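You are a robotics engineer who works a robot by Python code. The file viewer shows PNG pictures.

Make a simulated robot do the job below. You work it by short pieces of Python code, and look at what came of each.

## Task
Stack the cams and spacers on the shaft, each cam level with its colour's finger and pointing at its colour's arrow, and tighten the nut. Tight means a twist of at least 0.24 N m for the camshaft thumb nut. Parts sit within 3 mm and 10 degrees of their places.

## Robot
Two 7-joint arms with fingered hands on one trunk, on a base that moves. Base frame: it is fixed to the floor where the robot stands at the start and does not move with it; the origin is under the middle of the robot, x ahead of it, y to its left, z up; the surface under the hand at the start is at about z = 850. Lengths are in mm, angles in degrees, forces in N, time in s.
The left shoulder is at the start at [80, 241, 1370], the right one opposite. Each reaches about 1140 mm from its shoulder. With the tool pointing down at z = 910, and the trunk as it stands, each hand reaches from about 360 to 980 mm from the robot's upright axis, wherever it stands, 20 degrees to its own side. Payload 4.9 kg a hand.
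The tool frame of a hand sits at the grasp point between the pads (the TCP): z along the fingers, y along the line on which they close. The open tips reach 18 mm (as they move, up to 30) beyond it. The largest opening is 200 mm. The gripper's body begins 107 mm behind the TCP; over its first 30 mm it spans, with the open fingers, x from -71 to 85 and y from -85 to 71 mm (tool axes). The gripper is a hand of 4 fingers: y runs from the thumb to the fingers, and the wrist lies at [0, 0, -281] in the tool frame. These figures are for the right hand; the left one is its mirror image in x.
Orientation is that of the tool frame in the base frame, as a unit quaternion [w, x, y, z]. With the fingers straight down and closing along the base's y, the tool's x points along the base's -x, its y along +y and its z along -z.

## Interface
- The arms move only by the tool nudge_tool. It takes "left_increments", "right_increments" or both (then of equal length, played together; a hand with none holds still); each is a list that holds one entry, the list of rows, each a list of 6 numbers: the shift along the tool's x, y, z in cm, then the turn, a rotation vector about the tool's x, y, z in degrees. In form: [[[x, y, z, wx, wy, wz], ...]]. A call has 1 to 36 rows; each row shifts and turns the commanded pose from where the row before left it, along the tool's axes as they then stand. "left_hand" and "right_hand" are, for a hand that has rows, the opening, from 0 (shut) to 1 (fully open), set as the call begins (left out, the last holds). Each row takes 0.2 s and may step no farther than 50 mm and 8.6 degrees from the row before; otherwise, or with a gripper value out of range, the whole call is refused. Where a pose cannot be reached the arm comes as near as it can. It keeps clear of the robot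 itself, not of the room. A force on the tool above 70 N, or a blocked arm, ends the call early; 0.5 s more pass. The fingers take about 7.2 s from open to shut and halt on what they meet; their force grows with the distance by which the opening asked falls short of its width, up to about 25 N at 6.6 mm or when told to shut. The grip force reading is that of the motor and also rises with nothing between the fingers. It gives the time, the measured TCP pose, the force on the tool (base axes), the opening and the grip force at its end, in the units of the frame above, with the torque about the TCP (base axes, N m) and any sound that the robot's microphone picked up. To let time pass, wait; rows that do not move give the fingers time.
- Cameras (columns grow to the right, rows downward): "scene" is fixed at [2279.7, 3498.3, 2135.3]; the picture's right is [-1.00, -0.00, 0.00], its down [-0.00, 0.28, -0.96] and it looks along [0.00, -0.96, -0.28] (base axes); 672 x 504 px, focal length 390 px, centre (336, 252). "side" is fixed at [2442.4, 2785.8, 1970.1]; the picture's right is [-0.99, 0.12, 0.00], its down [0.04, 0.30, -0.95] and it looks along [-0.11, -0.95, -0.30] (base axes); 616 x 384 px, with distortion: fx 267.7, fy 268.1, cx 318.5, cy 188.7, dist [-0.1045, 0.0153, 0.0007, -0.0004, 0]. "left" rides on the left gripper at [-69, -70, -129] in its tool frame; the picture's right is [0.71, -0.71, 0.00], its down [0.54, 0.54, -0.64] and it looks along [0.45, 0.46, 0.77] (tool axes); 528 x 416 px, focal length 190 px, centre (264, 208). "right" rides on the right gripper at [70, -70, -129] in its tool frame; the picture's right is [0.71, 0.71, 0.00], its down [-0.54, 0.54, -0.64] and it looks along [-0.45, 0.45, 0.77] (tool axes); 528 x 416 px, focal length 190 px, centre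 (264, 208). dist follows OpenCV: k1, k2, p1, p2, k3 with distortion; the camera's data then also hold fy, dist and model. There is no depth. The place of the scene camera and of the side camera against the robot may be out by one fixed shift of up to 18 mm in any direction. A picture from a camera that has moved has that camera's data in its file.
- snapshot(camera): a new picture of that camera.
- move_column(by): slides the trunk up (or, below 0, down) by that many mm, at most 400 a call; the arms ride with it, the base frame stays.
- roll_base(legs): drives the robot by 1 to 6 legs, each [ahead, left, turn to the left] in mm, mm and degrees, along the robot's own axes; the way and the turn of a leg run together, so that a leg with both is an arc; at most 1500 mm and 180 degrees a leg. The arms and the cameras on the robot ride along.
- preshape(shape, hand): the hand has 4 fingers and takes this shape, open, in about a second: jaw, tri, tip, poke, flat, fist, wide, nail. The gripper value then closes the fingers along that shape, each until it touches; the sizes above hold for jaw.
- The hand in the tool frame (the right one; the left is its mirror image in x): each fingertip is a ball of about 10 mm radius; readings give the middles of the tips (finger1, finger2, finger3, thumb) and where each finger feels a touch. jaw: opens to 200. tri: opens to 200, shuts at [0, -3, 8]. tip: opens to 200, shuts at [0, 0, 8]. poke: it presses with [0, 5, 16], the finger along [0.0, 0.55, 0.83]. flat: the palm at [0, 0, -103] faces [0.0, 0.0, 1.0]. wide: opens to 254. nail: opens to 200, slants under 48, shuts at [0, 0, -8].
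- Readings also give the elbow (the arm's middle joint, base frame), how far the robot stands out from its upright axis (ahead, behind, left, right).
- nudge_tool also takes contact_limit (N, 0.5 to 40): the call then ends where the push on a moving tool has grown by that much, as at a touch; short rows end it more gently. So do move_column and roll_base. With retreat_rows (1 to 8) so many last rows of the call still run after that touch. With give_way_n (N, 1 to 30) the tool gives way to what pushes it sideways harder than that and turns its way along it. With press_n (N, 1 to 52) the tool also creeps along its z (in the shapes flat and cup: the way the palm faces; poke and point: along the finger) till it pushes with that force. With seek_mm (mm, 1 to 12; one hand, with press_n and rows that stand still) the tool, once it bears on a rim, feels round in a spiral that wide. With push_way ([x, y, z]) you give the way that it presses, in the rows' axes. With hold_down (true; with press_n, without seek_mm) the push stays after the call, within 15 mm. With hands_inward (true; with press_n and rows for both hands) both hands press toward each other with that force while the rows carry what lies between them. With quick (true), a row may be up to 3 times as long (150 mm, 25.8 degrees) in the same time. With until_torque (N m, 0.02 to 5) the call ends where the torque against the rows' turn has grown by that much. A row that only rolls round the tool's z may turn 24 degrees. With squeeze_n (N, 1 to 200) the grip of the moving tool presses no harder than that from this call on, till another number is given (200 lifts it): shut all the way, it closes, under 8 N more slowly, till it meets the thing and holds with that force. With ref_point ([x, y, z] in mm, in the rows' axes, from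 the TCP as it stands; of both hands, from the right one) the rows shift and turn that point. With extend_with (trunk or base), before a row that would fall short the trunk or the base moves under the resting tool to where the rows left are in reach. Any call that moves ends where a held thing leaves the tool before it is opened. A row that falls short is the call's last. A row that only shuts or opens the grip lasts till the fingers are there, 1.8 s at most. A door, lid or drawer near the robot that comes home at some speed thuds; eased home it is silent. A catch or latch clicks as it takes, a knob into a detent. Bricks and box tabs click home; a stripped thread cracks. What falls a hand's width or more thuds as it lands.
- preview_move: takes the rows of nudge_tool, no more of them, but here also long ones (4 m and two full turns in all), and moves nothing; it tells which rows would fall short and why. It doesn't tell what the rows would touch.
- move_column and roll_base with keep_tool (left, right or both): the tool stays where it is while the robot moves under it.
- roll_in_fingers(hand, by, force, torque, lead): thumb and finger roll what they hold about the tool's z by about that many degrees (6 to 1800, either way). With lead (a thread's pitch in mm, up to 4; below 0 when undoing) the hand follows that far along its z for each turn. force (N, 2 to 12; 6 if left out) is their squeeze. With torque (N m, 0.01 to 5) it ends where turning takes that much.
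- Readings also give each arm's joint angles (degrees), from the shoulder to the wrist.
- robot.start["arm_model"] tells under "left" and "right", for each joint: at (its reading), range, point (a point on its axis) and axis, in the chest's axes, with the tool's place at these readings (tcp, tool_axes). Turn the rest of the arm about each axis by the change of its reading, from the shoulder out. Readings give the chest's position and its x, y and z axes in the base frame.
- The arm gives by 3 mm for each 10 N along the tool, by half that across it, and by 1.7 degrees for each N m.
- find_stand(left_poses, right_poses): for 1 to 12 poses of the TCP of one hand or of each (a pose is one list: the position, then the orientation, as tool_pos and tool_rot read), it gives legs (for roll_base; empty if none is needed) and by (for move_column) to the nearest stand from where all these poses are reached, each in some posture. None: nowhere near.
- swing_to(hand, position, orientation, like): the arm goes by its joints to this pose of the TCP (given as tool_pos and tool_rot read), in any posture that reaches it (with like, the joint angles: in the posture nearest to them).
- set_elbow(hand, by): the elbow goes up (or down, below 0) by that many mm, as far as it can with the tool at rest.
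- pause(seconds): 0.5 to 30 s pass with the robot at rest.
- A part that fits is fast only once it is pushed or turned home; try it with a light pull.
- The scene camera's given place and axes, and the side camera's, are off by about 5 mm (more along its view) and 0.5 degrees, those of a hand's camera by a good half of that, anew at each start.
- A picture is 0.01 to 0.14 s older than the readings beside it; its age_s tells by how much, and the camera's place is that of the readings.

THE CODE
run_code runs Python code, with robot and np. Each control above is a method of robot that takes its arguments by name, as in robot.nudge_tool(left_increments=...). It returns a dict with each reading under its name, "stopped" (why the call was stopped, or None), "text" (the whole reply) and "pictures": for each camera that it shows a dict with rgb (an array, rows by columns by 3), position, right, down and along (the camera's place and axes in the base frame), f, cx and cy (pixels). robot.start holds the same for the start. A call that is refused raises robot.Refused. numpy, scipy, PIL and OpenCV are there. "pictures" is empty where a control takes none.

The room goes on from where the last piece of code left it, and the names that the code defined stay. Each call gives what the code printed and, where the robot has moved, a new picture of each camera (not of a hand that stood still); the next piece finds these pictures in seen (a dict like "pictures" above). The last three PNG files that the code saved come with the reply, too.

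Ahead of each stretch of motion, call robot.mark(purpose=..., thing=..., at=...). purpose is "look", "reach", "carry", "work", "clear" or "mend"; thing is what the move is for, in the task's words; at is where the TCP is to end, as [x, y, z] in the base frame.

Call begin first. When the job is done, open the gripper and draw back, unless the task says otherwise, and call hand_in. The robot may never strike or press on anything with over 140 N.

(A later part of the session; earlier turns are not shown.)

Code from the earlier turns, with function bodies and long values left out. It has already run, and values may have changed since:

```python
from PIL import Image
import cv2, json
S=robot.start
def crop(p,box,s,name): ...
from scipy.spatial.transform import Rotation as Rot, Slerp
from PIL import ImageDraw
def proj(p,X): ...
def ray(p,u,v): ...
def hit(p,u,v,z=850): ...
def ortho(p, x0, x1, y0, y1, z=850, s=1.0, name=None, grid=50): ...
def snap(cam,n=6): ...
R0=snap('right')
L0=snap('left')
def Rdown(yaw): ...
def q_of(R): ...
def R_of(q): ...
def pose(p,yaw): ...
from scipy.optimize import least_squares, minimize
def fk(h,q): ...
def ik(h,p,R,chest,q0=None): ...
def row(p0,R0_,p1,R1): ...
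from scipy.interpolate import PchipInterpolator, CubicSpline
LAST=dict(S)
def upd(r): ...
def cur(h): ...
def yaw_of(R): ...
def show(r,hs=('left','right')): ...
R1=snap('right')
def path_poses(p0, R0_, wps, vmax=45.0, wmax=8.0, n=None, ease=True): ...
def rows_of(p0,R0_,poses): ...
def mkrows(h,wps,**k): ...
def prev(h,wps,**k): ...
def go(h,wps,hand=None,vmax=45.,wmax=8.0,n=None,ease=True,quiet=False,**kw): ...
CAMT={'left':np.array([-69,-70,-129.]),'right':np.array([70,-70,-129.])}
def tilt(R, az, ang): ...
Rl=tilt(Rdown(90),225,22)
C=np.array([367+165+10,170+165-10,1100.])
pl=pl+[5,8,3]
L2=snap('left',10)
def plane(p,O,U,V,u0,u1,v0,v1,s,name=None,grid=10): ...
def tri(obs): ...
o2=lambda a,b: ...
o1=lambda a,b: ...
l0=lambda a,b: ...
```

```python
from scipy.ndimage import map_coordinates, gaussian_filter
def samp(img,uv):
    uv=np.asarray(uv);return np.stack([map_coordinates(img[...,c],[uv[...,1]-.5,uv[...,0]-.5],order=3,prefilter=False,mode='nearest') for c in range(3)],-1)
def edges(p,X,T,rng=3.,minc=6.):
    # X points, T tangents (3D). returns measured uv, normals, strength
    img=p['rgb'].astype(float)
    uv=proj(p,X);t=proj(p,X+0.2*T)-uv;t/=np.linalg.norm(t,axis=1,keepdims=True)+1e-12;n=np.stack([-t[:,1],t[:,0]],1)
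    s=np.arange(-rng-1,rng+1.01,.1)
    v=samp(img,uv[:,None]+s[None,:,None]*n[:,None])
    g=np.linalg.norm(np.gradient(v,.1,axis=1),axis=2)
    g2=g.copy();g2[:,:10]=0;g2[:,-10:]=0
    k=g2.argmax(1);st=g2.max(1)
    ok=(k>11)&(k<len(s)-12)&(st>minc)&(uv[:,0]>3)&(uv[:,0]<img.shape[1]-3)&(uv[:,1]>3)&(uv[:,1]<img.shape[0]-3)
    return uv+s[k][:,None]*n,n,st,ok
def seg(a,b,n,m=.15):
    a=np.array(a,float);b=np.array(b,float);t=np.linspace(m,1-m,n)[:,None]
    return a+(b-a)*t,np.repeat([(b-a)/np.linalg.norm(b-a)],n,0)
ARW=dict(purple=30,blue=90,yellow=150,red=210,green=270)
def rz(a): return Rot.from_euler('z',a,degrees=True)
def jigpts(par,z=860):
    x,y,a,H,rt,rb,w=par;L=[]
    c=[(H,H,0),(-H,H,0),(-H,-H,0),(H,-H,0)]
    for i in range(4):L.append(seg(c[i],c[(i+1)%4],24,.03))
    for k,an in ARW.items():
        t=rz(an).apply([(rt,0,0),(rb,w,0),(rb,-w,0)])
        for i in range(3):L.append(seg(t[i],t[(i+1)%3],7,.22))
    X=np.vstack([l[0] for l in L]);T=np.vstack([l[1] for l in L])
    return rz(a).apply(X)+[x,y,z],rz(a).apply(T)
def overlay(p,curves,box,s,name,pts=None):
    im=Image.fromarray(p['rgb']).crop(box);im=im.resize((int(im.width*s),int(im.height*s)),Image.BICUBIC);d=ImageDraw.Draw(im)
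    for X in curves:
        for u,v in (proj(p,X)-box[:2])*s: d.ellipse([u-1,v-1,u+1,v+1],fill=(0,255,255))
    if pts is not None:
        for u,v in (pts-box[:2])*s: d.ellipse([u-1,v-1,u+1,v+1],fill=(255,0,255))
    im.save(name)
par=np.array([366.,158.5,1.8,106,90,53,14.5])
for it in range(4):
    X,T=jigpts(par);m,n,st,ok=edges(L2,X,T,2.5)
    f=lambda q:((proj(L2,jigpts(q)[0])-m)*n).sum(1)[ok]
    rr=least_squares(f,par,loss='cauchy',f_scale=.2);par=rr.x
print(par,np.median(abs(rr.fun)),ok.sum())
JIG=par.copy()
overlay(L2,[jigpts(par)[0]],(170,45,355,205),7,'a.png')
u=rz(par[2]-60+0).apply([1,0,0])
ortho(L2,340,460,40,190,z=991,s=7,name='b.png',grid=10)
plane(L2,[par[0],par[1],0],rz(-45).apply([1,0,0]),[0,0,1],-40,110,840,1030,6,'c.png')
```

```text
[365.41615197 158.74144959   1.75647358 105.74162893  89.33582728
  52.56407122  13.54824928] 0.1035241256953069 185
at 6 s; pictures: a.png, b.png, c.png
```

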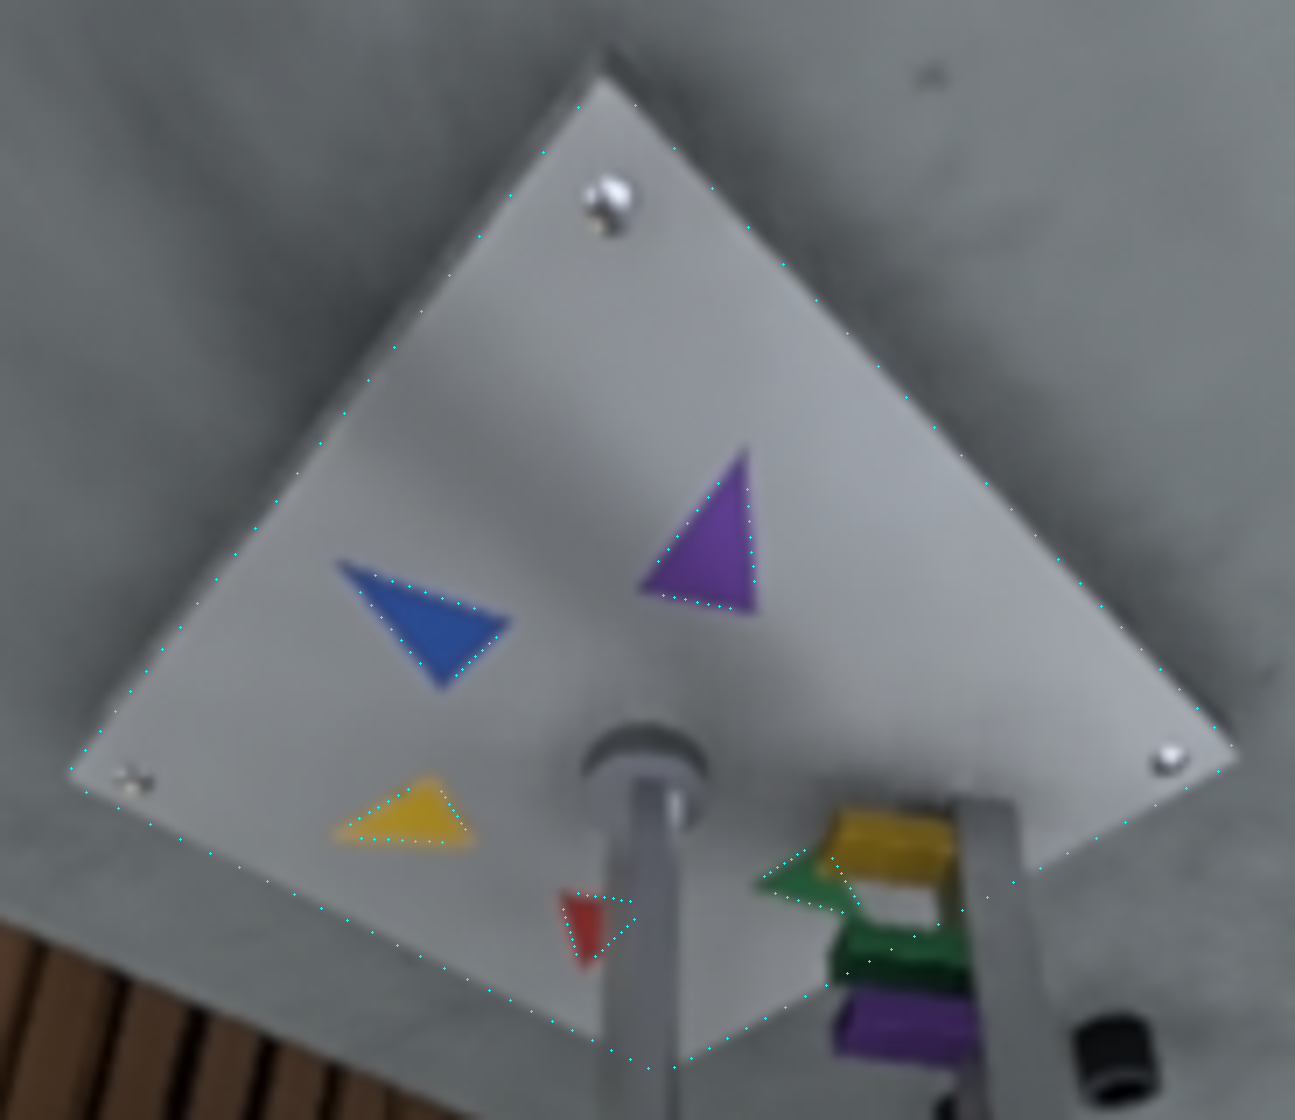

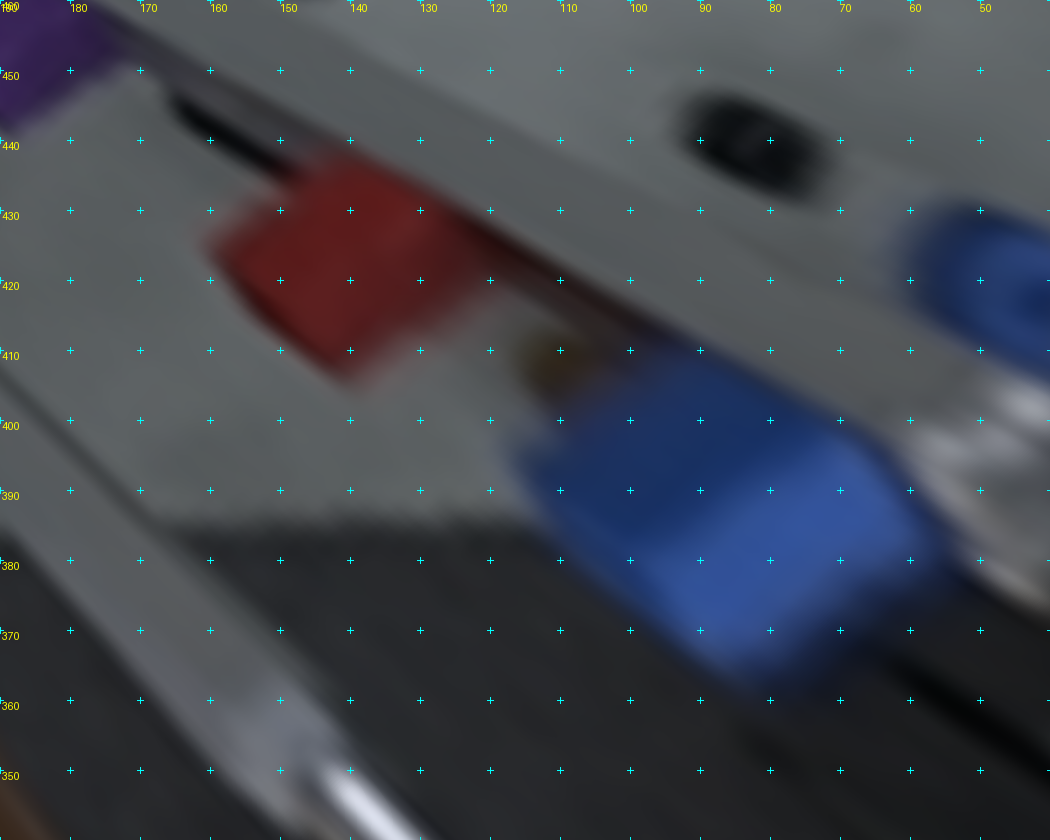

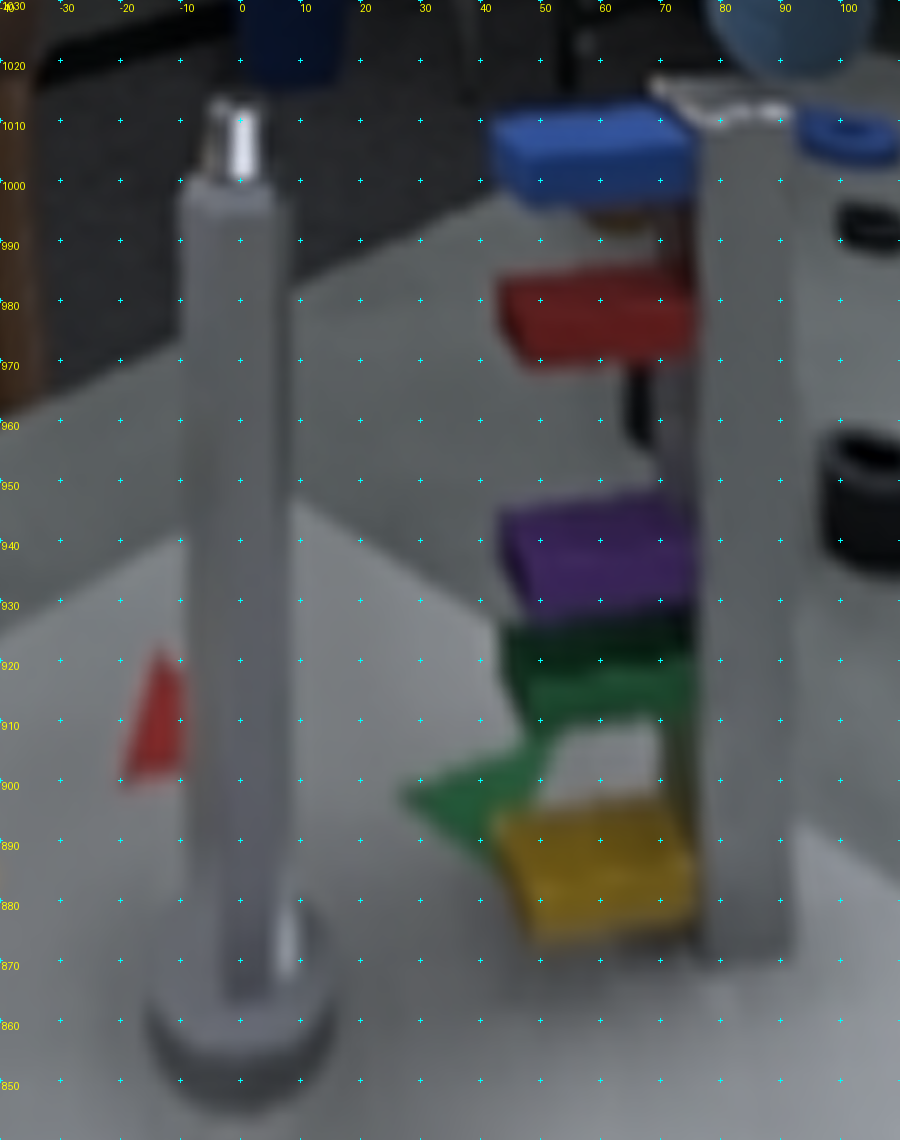

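```python
def moved(p,d):
    q=dict(p);Rr=Rot.from_rotvec(np.radians(d[3:6]))
    q['position']=p['position']+d[:3]
    for k in('right','down','along'):q[k]=Rr.apply(p[k])
    return q
def orthonorm(p):
    q=dict(p);M=Rot.from_matrix(np.stack([p['right'],p['down'],p['along']],1)).as_matrix()
    q['right'],q['down'],q['along']=M.T;return q
d=np.r_[np.zeros(6),JIG[4:]];J0=np.array([365.4,158.7,1.76,105])
for it in range(4):
    X,T=jigpts(np.r_[J0 if it else JIG[:4],d[6:]]);m,n,st,ok=edges(moved(L2,d),X,T,2)
    f=lambda q:((proj(moved(L2,q),jigpts(np.r_[J0,q[6:]])[0])-m)*n).sum(1)[ok]
    rr=least_squares(f,d,loss='cauchy',f_scale=.15);d=rr.x
print(d.round(2),np.median(abs(rr.fun)))
L2c=moved(L2,d);JIG=np.r_[J0,d[6:]]
U=rz(1.76-60).apply([1,0,0]);N=rz(1.76+30).apply([1,0,0])
plane(L2c,np.array([365.4,158.7,0])+8*N,U,[0,0,1],20,110,850,1020,7,'a.png')
plane(L2c,[365.4,158.7,0],rz(-45).apply([1,0,0]),[0,0,1],-30,30,970,1030,16,'b.png',grid=5)
ortho(L2c,345,440,60,180,z=1001,s=9,name='c.png',grid=10)
```

```text
[ 0.74 -2.2  -3.63  0.1   0.53 -0.1  88.61 52.29 13.63] 0.1030086322769978
at 6 s; pictures: a.png, b.png, c.png
```

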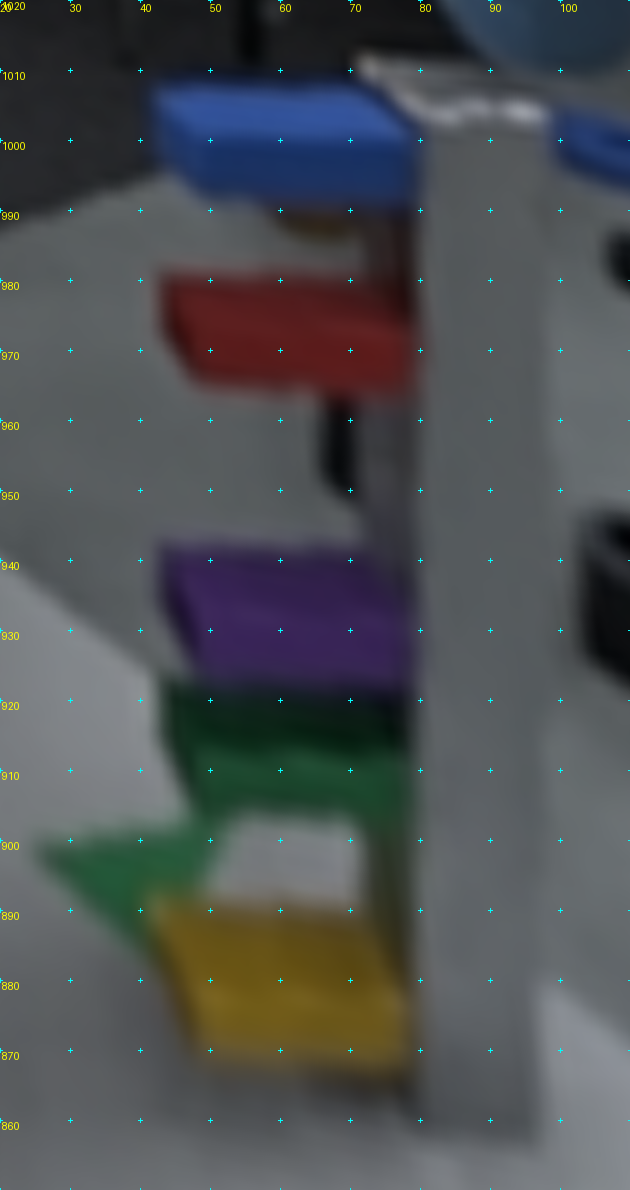

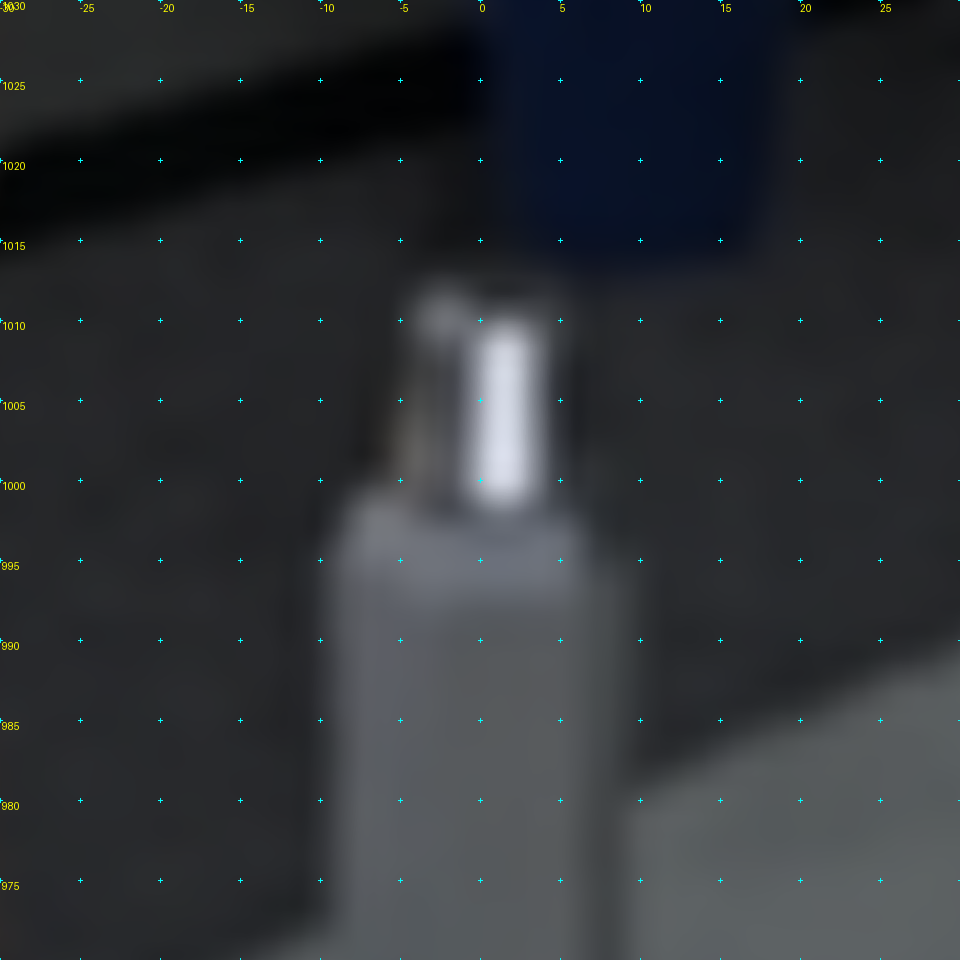

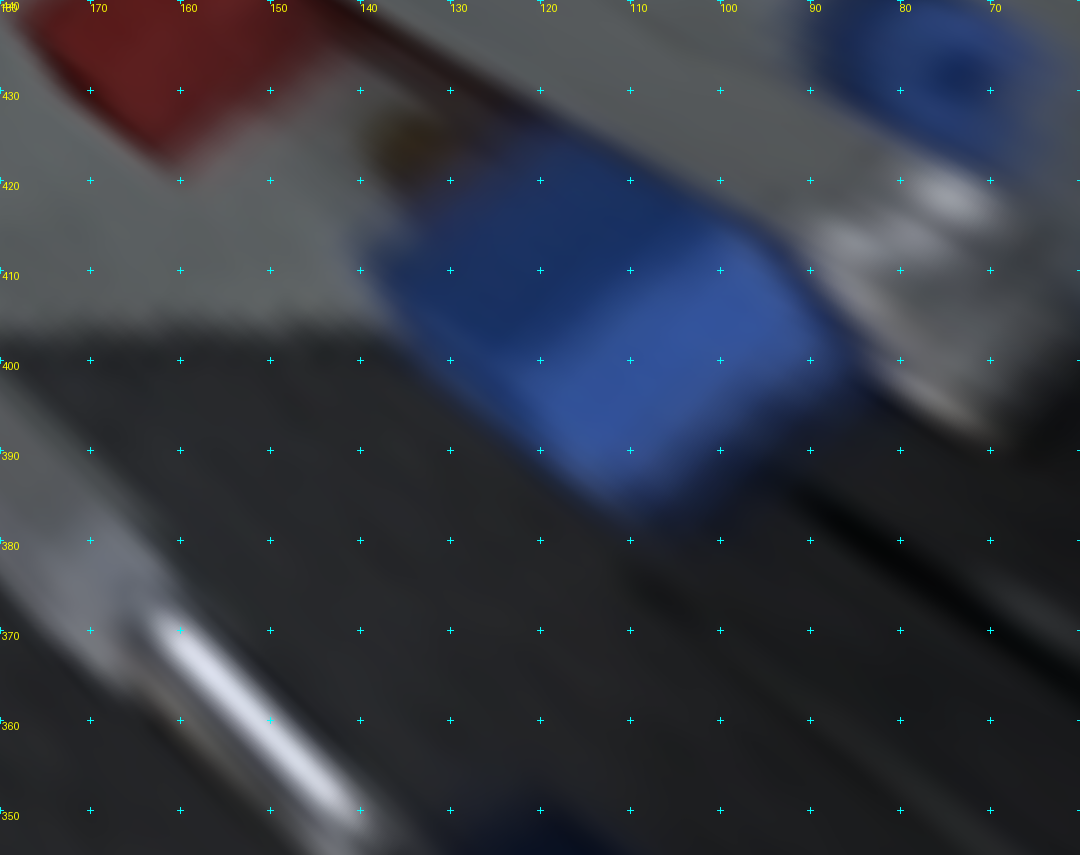

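```python
def go2(wl,wr,hl=None,hr=None,vmax=45.,wmax=8.,n=None,**kw):
    n=n or max(len(mkrows('left',wl,vmax=vmax,wmax=wmax)),len(mkrows('right',wr,vmax=vmax,wmax=wmax)))
    a=dict(left_increments=[mkrows('left',wl,n=n,vmax=vmax,wmax=wmax)],right_increments=[mkrows('right',wr,n=n,vmax=vmax,wmax=wmax)])
    if hl is not None:a['left_hand']=float(hl)
    if hr is not None:a['right_hand']=float(hr)
    r=upd(robot.nudge_tool(**a,**kw));show(r);return r
def mark(p,t,at): robot.mark(purpose=p,thing=t,at=[round(float(a),1) for a in at])
def hs(h,n=8):
    p=snap(h,n);p['tp'],p['tR']=cur(h);p['h']=h;p['tips']=np.array(LAST[h+'_fingertips']);return p
L2['tp'],L2['tR']=cur('left');L2['h']='left'
mark('reach','yellow cam',[622,-308,950])
r=upd(robot.preshape(shape='tip',hand='right'));show(r,['right'])
r=go2([([500,330,1030],tilt(Rdown(75),225,10)),([556,417,990],Rdown(60))],[([622,-308,950],Rdown(-35))],hr=0.34,n=20)
R2=hs('right');L3=hs('left')
ortho(R2,560,700,-380,-240,z=860,s=6,name='a.png',grid=10)
ortho(L3,490,630,350,490,z=860,s=6,name='b.png',grid=10)
```

```text
t 6.6 stopped None
right [442.6, -237.1, 1292.3] yaw 0.1 z [-0.004 -0.    -1.   ] F [0.6, 0.3, -0.4] T [-0.03, -0.04, 0.0] open 199.7 grip 0.1 
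  tips [[144.3, 0.4, -12.4], [-0.2, 109.3, 8.1], [-144.5, -0.2, -11.3], [-0.3, -110.2, 7.9]] q [52.7, 89.5, -60.7, 121.3, 105.6, -115.0, -18.1]
t 11.8 stopped None
left [553.0, 417.0, 988.4] yaw 60.2 z [-0.001 -0.003 -1.   ] F [-0.6, 0.4, 0.0] T [-0.02, 0.0, 0.02] open 199.8 grip 0.0 
  tips [[-110.7, 0.5, 8.0], [0.7, 110.6, 7.9], [109.7, 0.2, 8.7], [-0.2, -109.9, 9.2]] q [-32.0, 82.8, 96.7, 102.8, -81.1, -85.1, 78.4]
right [619.6, -306.4, 951.6] yaw -34.7 z [ 0.003  0.003 -1.   ] F [-0.2, 0.1, 0.8] T [-0.03, -0.01, -0.01] open 69.0 grip 0.1 
  tips [[146.2, 0.1, -12.9], [-0.5, 44.3, 8.2], [-146.3, -0.2, -12.7], [-0.7, -44.2, 7.5]] q [51.8, 79.1, -96.5, 94.1, 78.2, -83.9, -11.6]
   left joints allow a turn about the tool's z of [260.0, -90.0]
   right joints allow a turn about the tool's z of [200.0, -160.0]
at 12 s; pictures: scene, right, left, side, a.png, b.png
```

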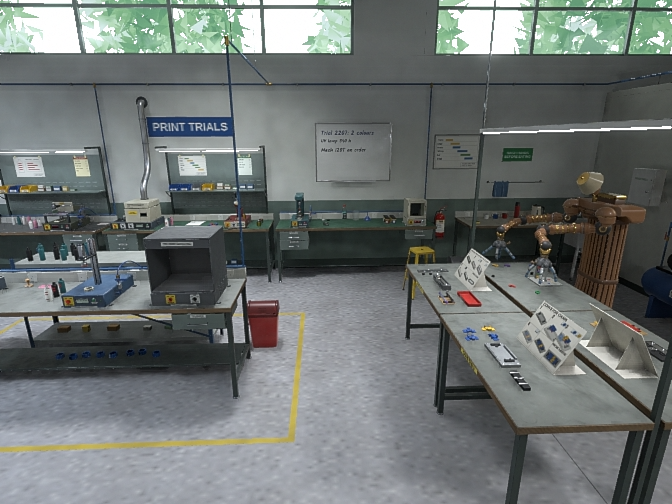

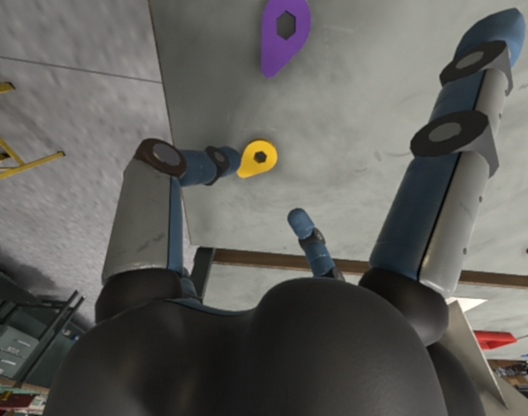

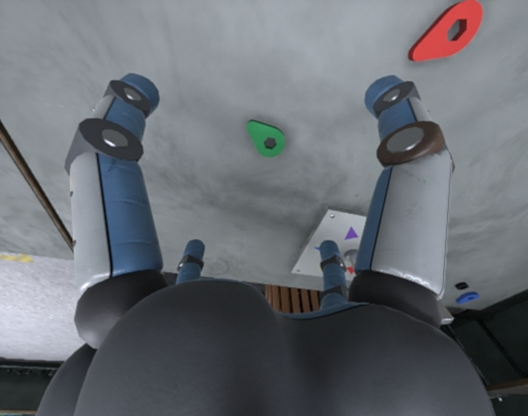

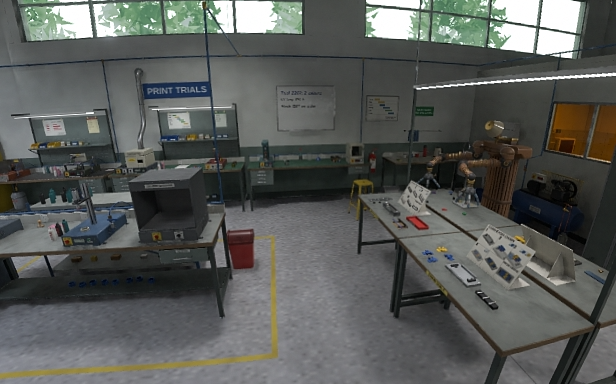

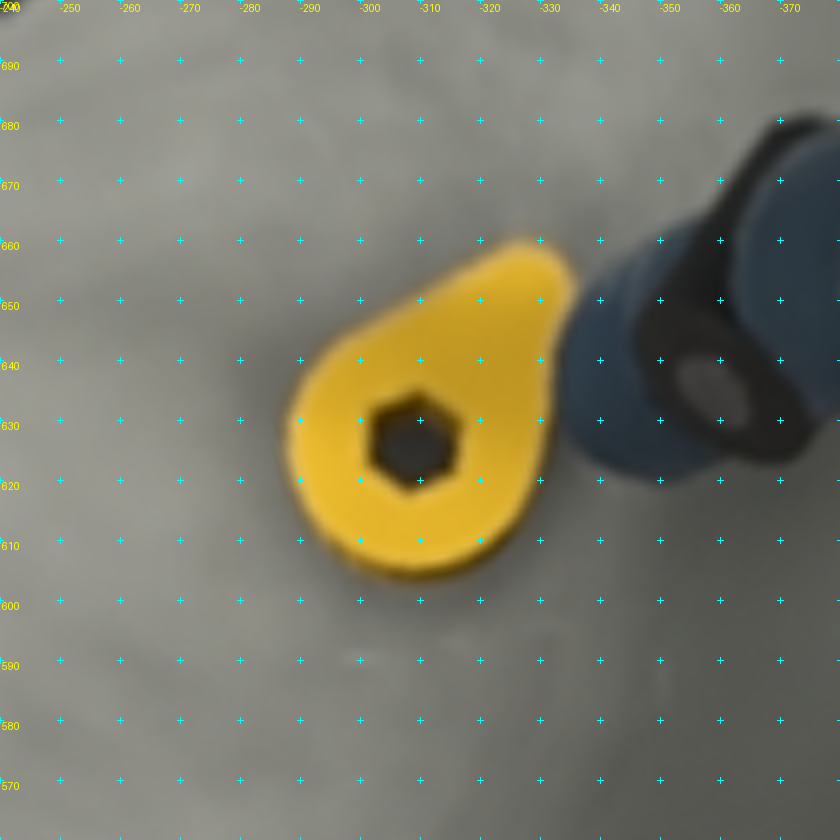

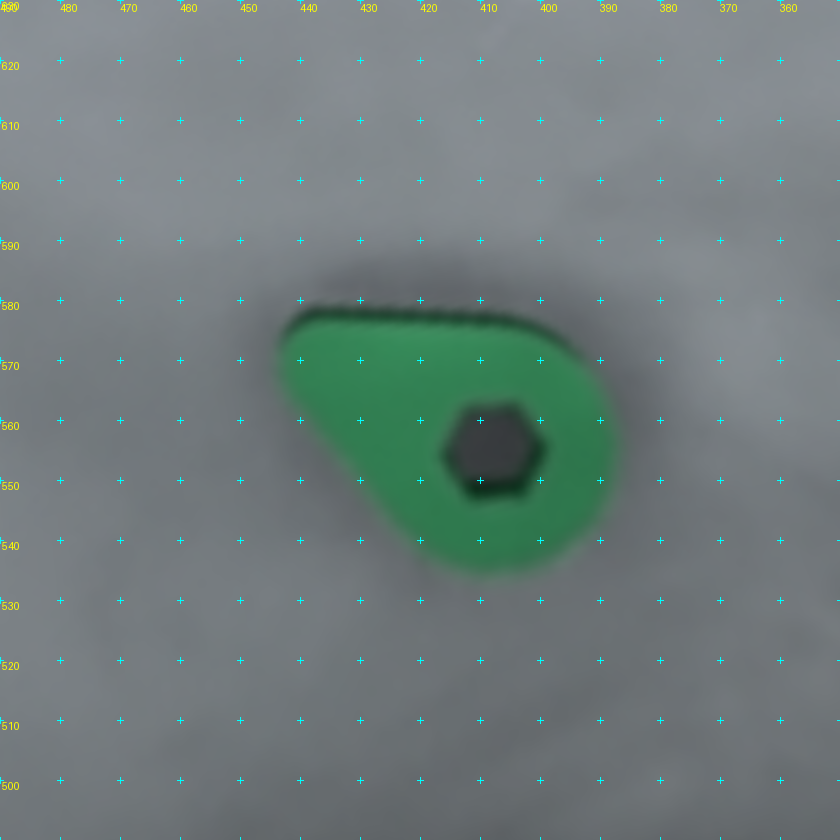

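```python
def campts(sh):
    Rb,dn,rn,af=sh;al=np.arccos((Rb-rn)/dn);L=[]
    a=np.linspace(al,2*np.pi-al,44);L.append((np.c_[Rb*np.cos(a),Rb*np.sin(a),0*a],np.c_[-np.sin(a),np.cos(a),0*a]))
    a=np.linspace(-al,al,10);L.append((np.c_[dn+rn*np.cos(a),rn*np.sin(a),0*a],np.c_[-np.sin(a),np.cos(a),0*a]))
    c,s=np.cos(al),np.sin(al)
    L.append(seg([dn+rn*c,rn*s,0],[Rb*c,Rb*s,0],16,.04));L.append(seg([Rb*c,-Rb*s,0],[dn+rn*c,-rn*s,0],16,.04))
    v=[af/np.sqrt(3)*np.array([np.cos(t),np.sin(t),0]) for t in np.radians(30-60*np.arange(7))]
    for i in range(6):L.append(seg(v[i],v[i+1],4,.25))
    return np.vstack([l[0] for l in L]),np.vstack([l[1] for l in L])
TH=10.
def cam_world(p,pos,R,sh,th=None):
    # silhouette: outer edges facing the camera use the lower rim
    th=TH if th is None else th
    X,T=campts(sh);X=R.apply(X)+pos;T=R.apply(T);up=R.apply([0,0,1]);N=np.cross(T,up)
    face=((p['position']-X)*N).sum(1)>0
    return X,T,face
def fitcam(p,x,y,z,a,sh,free='xya',rng=3,tl=(0,0),verbose=True):
    v=np.r_[x,y,z,a,tl,sh].astype(float)
    idx=[i for k,ii in dict(x=[0],y=[1],z=[2],a=[3],t=[4,5],s=[6,7,8,9]).items() if k in free for i in ii]
    def W(v): return cam_world(p,v[:3],rz(v[3])*Rot.from_rotvec(np.radians([v[4],v[5],0])),v[6:])
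    for it in range(5):
        X,T,face=W(v);m,n,st,ok=edges(p,X,T,rng if it<2 else 1.5)
        def f(q):
            w=v.copy();w[idx]=q;return ((proj(p,W(w)[0])-m)*n).sum(1)[ok]
        rr=least_squares(f,v[idx],loss='cauchy',f_scale=.5 if it<2 else .25);v[idx]=rr.x
    if verbose:print(v.round(2),'res',np.median(abs(rr.fun)).round(2),ok.sum())
    return v,W(v)[0]
SH=[21,32,8,15]
v,X=fitcam(R2,626.5,-309,860,-33,SH,'xyas');overlay(R2,[X],(225,125,295,195),12,'a.png')
v,X=fitcam(R2,504,-307,860,-14,SH,'xyas',rng=5);overlay(R2,[X],(245,0,335,90),10,'b.png')
v,X=fitcam(L3,555,408,860,62,SH,'xyas')
c=hit(L3,457,30,860);e=hit(L3,410,58,860);print(c,e)
v,X=fitcam(L3,c[0],c[1],860,np.degrees(np.arctan2(*(e-c)[1::-1])),SH,'xyas');overlay(L3,[X],(400,0,500,80),10,'c.png')
v,X=fitcam(R0,622,-308,860,-35,SH,'xyas');v,X=fitcam(R0,501,-307,860,-14,SH,'xyas')
v,X=fitcam(R1,622,-308,860,-35,SH,'xyas');v,X=fitcam(R1,501,-307,860,-14,SH,'xyas')
for p in (R2,L3,L2): print(p['tR'].inv().apply(p['position']-p['tp']).round(2),p['tR'].inv().apply([p['right'],p['down'],p['along']]).round(3).tolist())
```

```text
code13:3: RuntimeWarning: invalid value encountered in arccos
  Rb,dn,rn,af=sh;al=np.arccos((Rb-rn)/dn);L=[]
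[ 626.29 -309.02  860.    -36.33    0.      0.     20.85   31.13    7.95
   14.99] res 0.09 110
[ 505.85 -306.97  860.    -15.34    0.      0.     20.53   30.98    8.02
   16.01] res 0.1 91
[554.83 407.6  860.    60.24   0.     0.    20.31  30.96   9.38  15.72] res 0.09 102
[712.69119439 260.64445342 860.        ] [682.26335785 289.65396085 860.        ]
[712.5  260.67 860.   136.82   0.     0.    20.58  30.74   8.4   15.81] res 0.1 100
[ 622.04 -308.54  860.    -36.48    0.      0.     21.19   30.98    8.66
   14.18] res 0.02 110
[ 500.34 -306.83  860.    -15.18    0.      0.     20.68   30.43    8.04
   15.11] res 0.09 110
[ 621.1  -308.35  860.    -36.53    0.      0.     21.12   30.46    8.93
   13.55] res 0.02 110
[ 499.47 -306.64  860.    -14.26    0.      0.     21.02   30.9     7.94
   15.77] res 0.11 110
[  70.4   -68.54 -129.55] [[0.705, 0.709, 0.002], [-0.542, 0.54, -0.644], [-0.458, 0.453, 0.765]]
[ -69.57  -70.54 -129.24] [[0.708, -0.706, -0.0], [0.542, 0.543, -0.641], [0.453, 0.454, 0.767]]
[ -68.93  -69.78 -128.8 ] [[0.707, -0.708, -0.001], [0.541, 0.542, -0.643], [0.456, 0.454, 0.766]]
at 12 s; pictures: a.png, b.png, c.png
```

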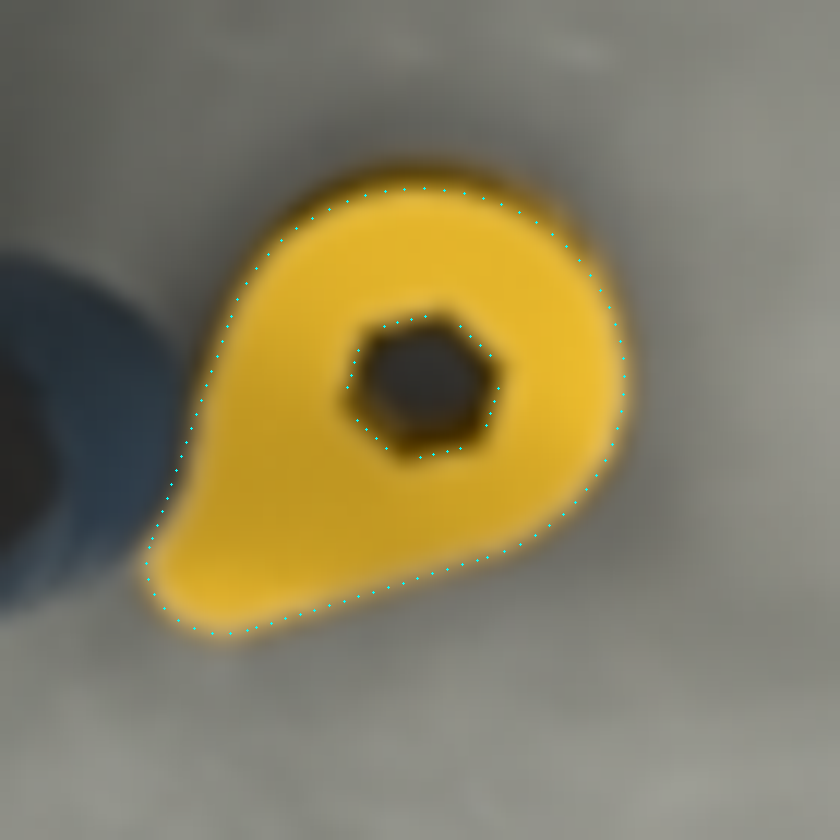

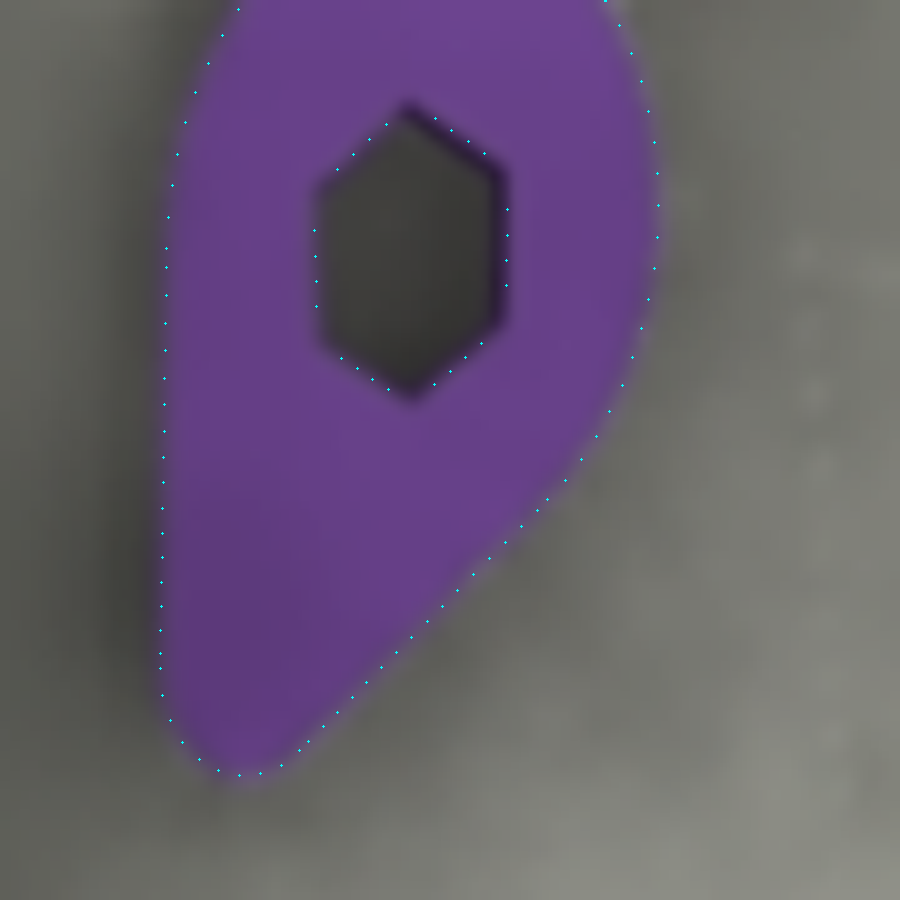

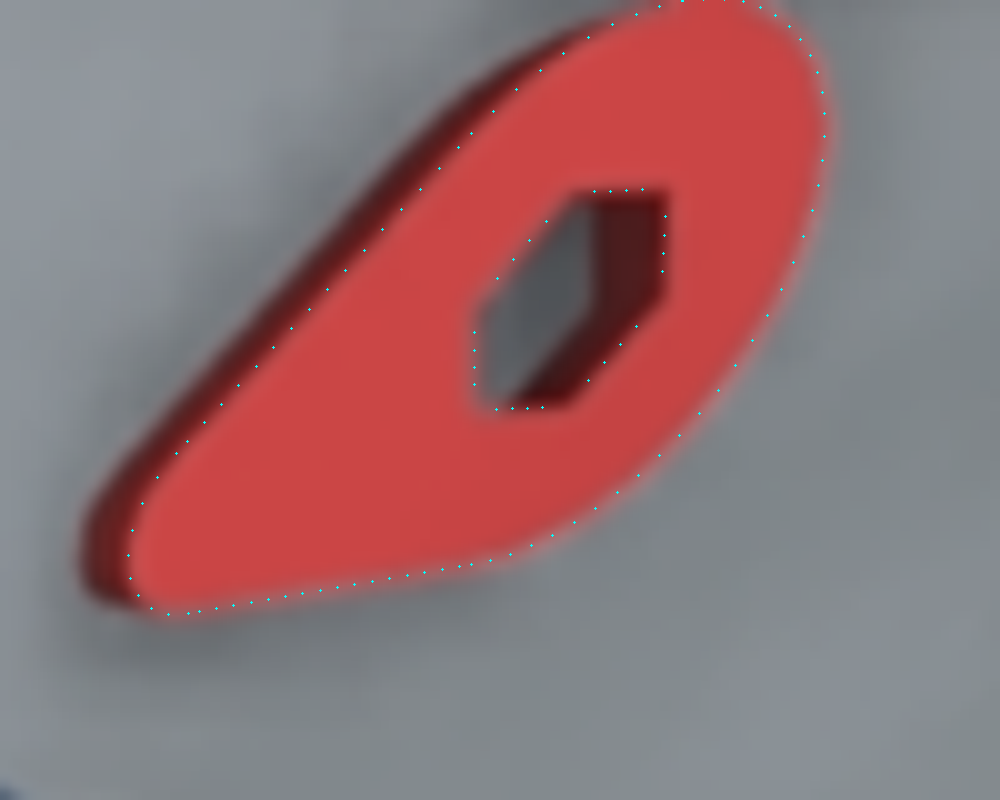

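```python
import warnings;warnings.filterwarnings('ignore')
def ball(p,c,r=10,n=40):
    d=c-p['position'];D=np.linalg.norm(d);d/=D;a=np.cross(d,[.3,.2,.9]);a/=np.linalg.norm(a);b=np.cross(d,a)
    t=np.linspace(0,2*np.pi,n,endpoint=False)[:,None];rr=r*D/np.sqrt(D*D-r*r)
    return c+rr*(np.cos(t)*a+np.sin(t)*b),-np.sin(t)*a+np.cos(t)*b
def toolcam(p,h):
    s=1 if h=='right' else -1;c,sn=np.cos(np.radians(40)),np.sin(np.radians(40));k=np.sqrt(.5)
    q=dict(p);q['position']=np.array([s*69.6,-69.6,-129.2]);q['right']=np.array([k,s*k,0]);q['down']=np.array([-s*k*c,k*c,-sn]);q['along']=np.array([-s*k*sn,k*sn,c]);return q
def tiles(ims,name,cols=4):
    w=max(i.width for i in ims);h=max(i.height for i in ims);o=Image.new('RGB',(w*min(cols,len(ims)),h*((len(ims)-1)//cols+1)))
    for k,i in enumerate(ims):o.paste(i,(w*(k%cols),h*(k//cols)))
    o.save(name)
ims=[]
for p,h,tips in((R0,'right',S['right_fingertips']),(R2,'right',R2['tips']),(L3,'left',L3['tips'])):
    q=toolcam(p,h)
    for t in np.array(tips,float):
        u,v=proj(q,t);overlay(q,[ball(q,t)[0]],(int(u)-28,int(v)-28,int(u)+28,int(v)+28),6,'t.png');ims.append(Image.open('t.png').copy())
tiles(ims,'a.png')
import os;os.remove('t.png')
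```

```text
at 12 s; pictures: a.png
```

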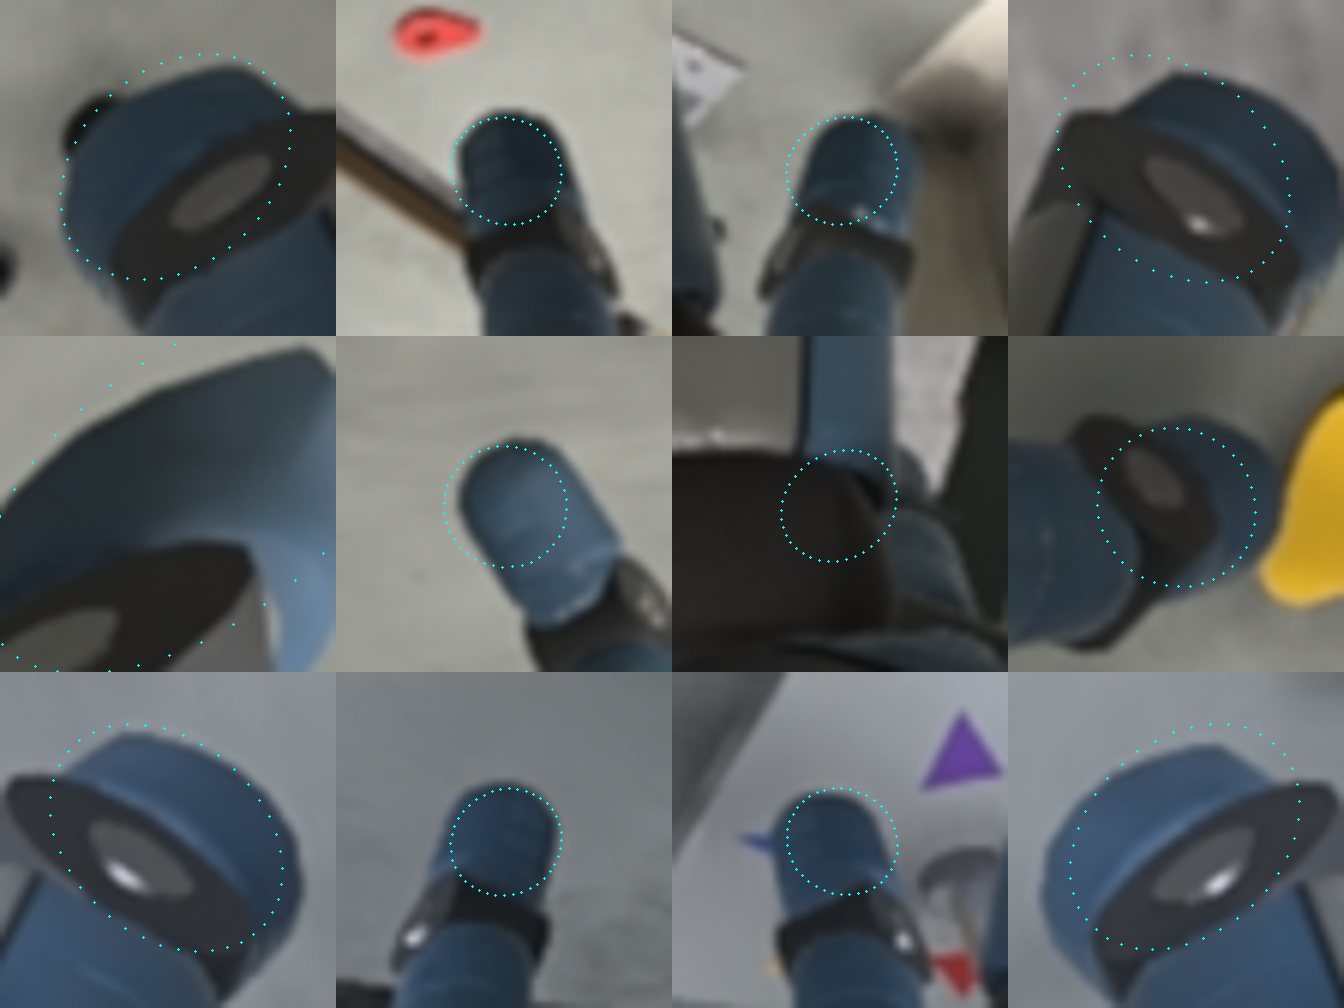

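```python
tp=np.array([629.3,-312.0]);Rg=Rdown(-36.3)
mark('reach','yellow cam',[*tp,868])
r=go('right',[([*tp,880],Rg)],hand=0.30,vmax=30)
R3=hs('right')
p0,_=cur('right')
v,X=fitcam(R3,626.5,-309,860,-36,SH,'xyas')
print(cur('right')[1].inv().apply(v[:3]-p0))
r=go('right',[([*tp,860],Rg)],vmax=2.5,ease=False,contact_limit=2.5)
print(r['text'])
R4=hs('right')
v,X=fitcam(R4,626.5,-309,860,-36,SH,'xyas');overlay(R4,[X],(200,140,330,260),8,'a.png')
```

```text
t 13.2 stopped None
right [630.0, -313.7, 879.9] yaw -36.4 z [-0.003 -0.003 -1.   ] F [-0.2, 0.2, 0.8] T [-0.01, -0.02, 0.01] open 60.1 grip 0.0 
  tips [[146.2, 0.1, -12.9], [0.6, 39.3, 8.2], [-146.3, -0.2, -12.7], [-0.2, -40.1, 8.4]] q [49.9, 74.6, -99.9, 87.5, 74.5, -79.9, -13.1]
   right joints allow a turn about the tool's z of [210.0, -160.0]
[ 625.31 -311.84  860.    -36.45    0.      0.     20.56   30.15    8.11
   15.18] res 0.09 110
[ 4.86366208 -1.19343474 19.90865126]
t 14.9 stopped stopped in row 6 (right hand): the force on the tool changed by as much as was asked; the commanded pose now lies on the row's line, as far along as the tool got
right [628.9, -313.0, 869.5] yaw -36.6 z [-0.001 -0.004 -1.   ] F [0.5, 0.0, 2.1] T [0.07, -0.06, 0.03] open 59.6 grip 0.1 
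  tips [[146.2, 0.1, -12.9], [-1.7, 39.1, 8.0], [-146.3, -0.2, -12.7], [-0.2, -40.1, 8.4]] q [49.9, 73.7, -100.3, 87.1, 73.5, -79.3, -13.2]
   right_touch [None, [3.8, 37.7, 18.9], None, None]
   right joints allow a turn about the tool's z of [220.0, -160.0]
   stopped in row 6 (right hand) the force on the tool changed by as much as was asked; the commanded pose now lies on the row's line, as far along as the tool got
time_s: 14.9
left_tool_pos: [553.0, 417.0, 988.5]
left_tool_rot: [-0.001, -0.501, 0.865, -0.001]
left_force: [0.2, 0.3, -0.2]
left_torque: [-0.01, 0.01, 0.0]
left_opening: 199.8
left_finger_force: 0.1
left_shape: jaw
left_fingertips: [[-110.7, 0.5, 8.0], [0.7, 110.6, 7.9], [109.7, 0.2, 8.7], [-0.2, -109.9, 9.2]]
left_joint angles: [-32.0, 82.8, 96.8, 102.8, -81.0, -85.1, 78.5]
left_elbow: [379.4, 40.3, 1312.9]
right_tool_pos: [628.9, -313.0, 869.5]
right_tool_rot: [0.0, 0.314, 0.949, -0.002]
right_force: [0.5, 0.0, 2.1]
right_torque: [0.07, -0.06, 0.03]
right_opening: 59.6
right_finger_force: 0.1
right_shape: tip
right_fingertips: [[146.2, 0.1, -12.9], [-1.7, 39.1, 8.0], [-146.3, -0.2, -12.7], [-0.2, -40.1, 8.4]]
right_touch: [-, [3.8, 37.7, 18.9], -, -]
right_joint angles: [49.9, 73.7, -100.3, 87.1, 73.5, -79.3, -13.2]
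right_elbow: [290.2, -540.4, 1242.8]
right joints allow a turn about the tool's z of: [220.0, -160.0]
trunk travel left (down, up): [-392.0, 448.0]
robot x, y, heading: [-97.7, 0.4, 0.3]
stands out: [860.0, 300.0, 525.0, 625.0]
chest position: [-91.5, -1.0, 1374.9]
chest axes: [[1.0, 0.002, -0.0051], [-0.002, 1.0, 0.0013], [0.0052, -0.0013, 1.0]]
stopped in row 6 (right hand): the force on the tool changed by as much as was asked; the commanded pose now lies on the row's line, as far along as the tool got
[ 623.53 -311.73  860.    -36.76    0.      0.     20.36   29.78    8.03
   15.03] res 0.03 110
at 15 s; pictures: scene, right, side, a.png
```

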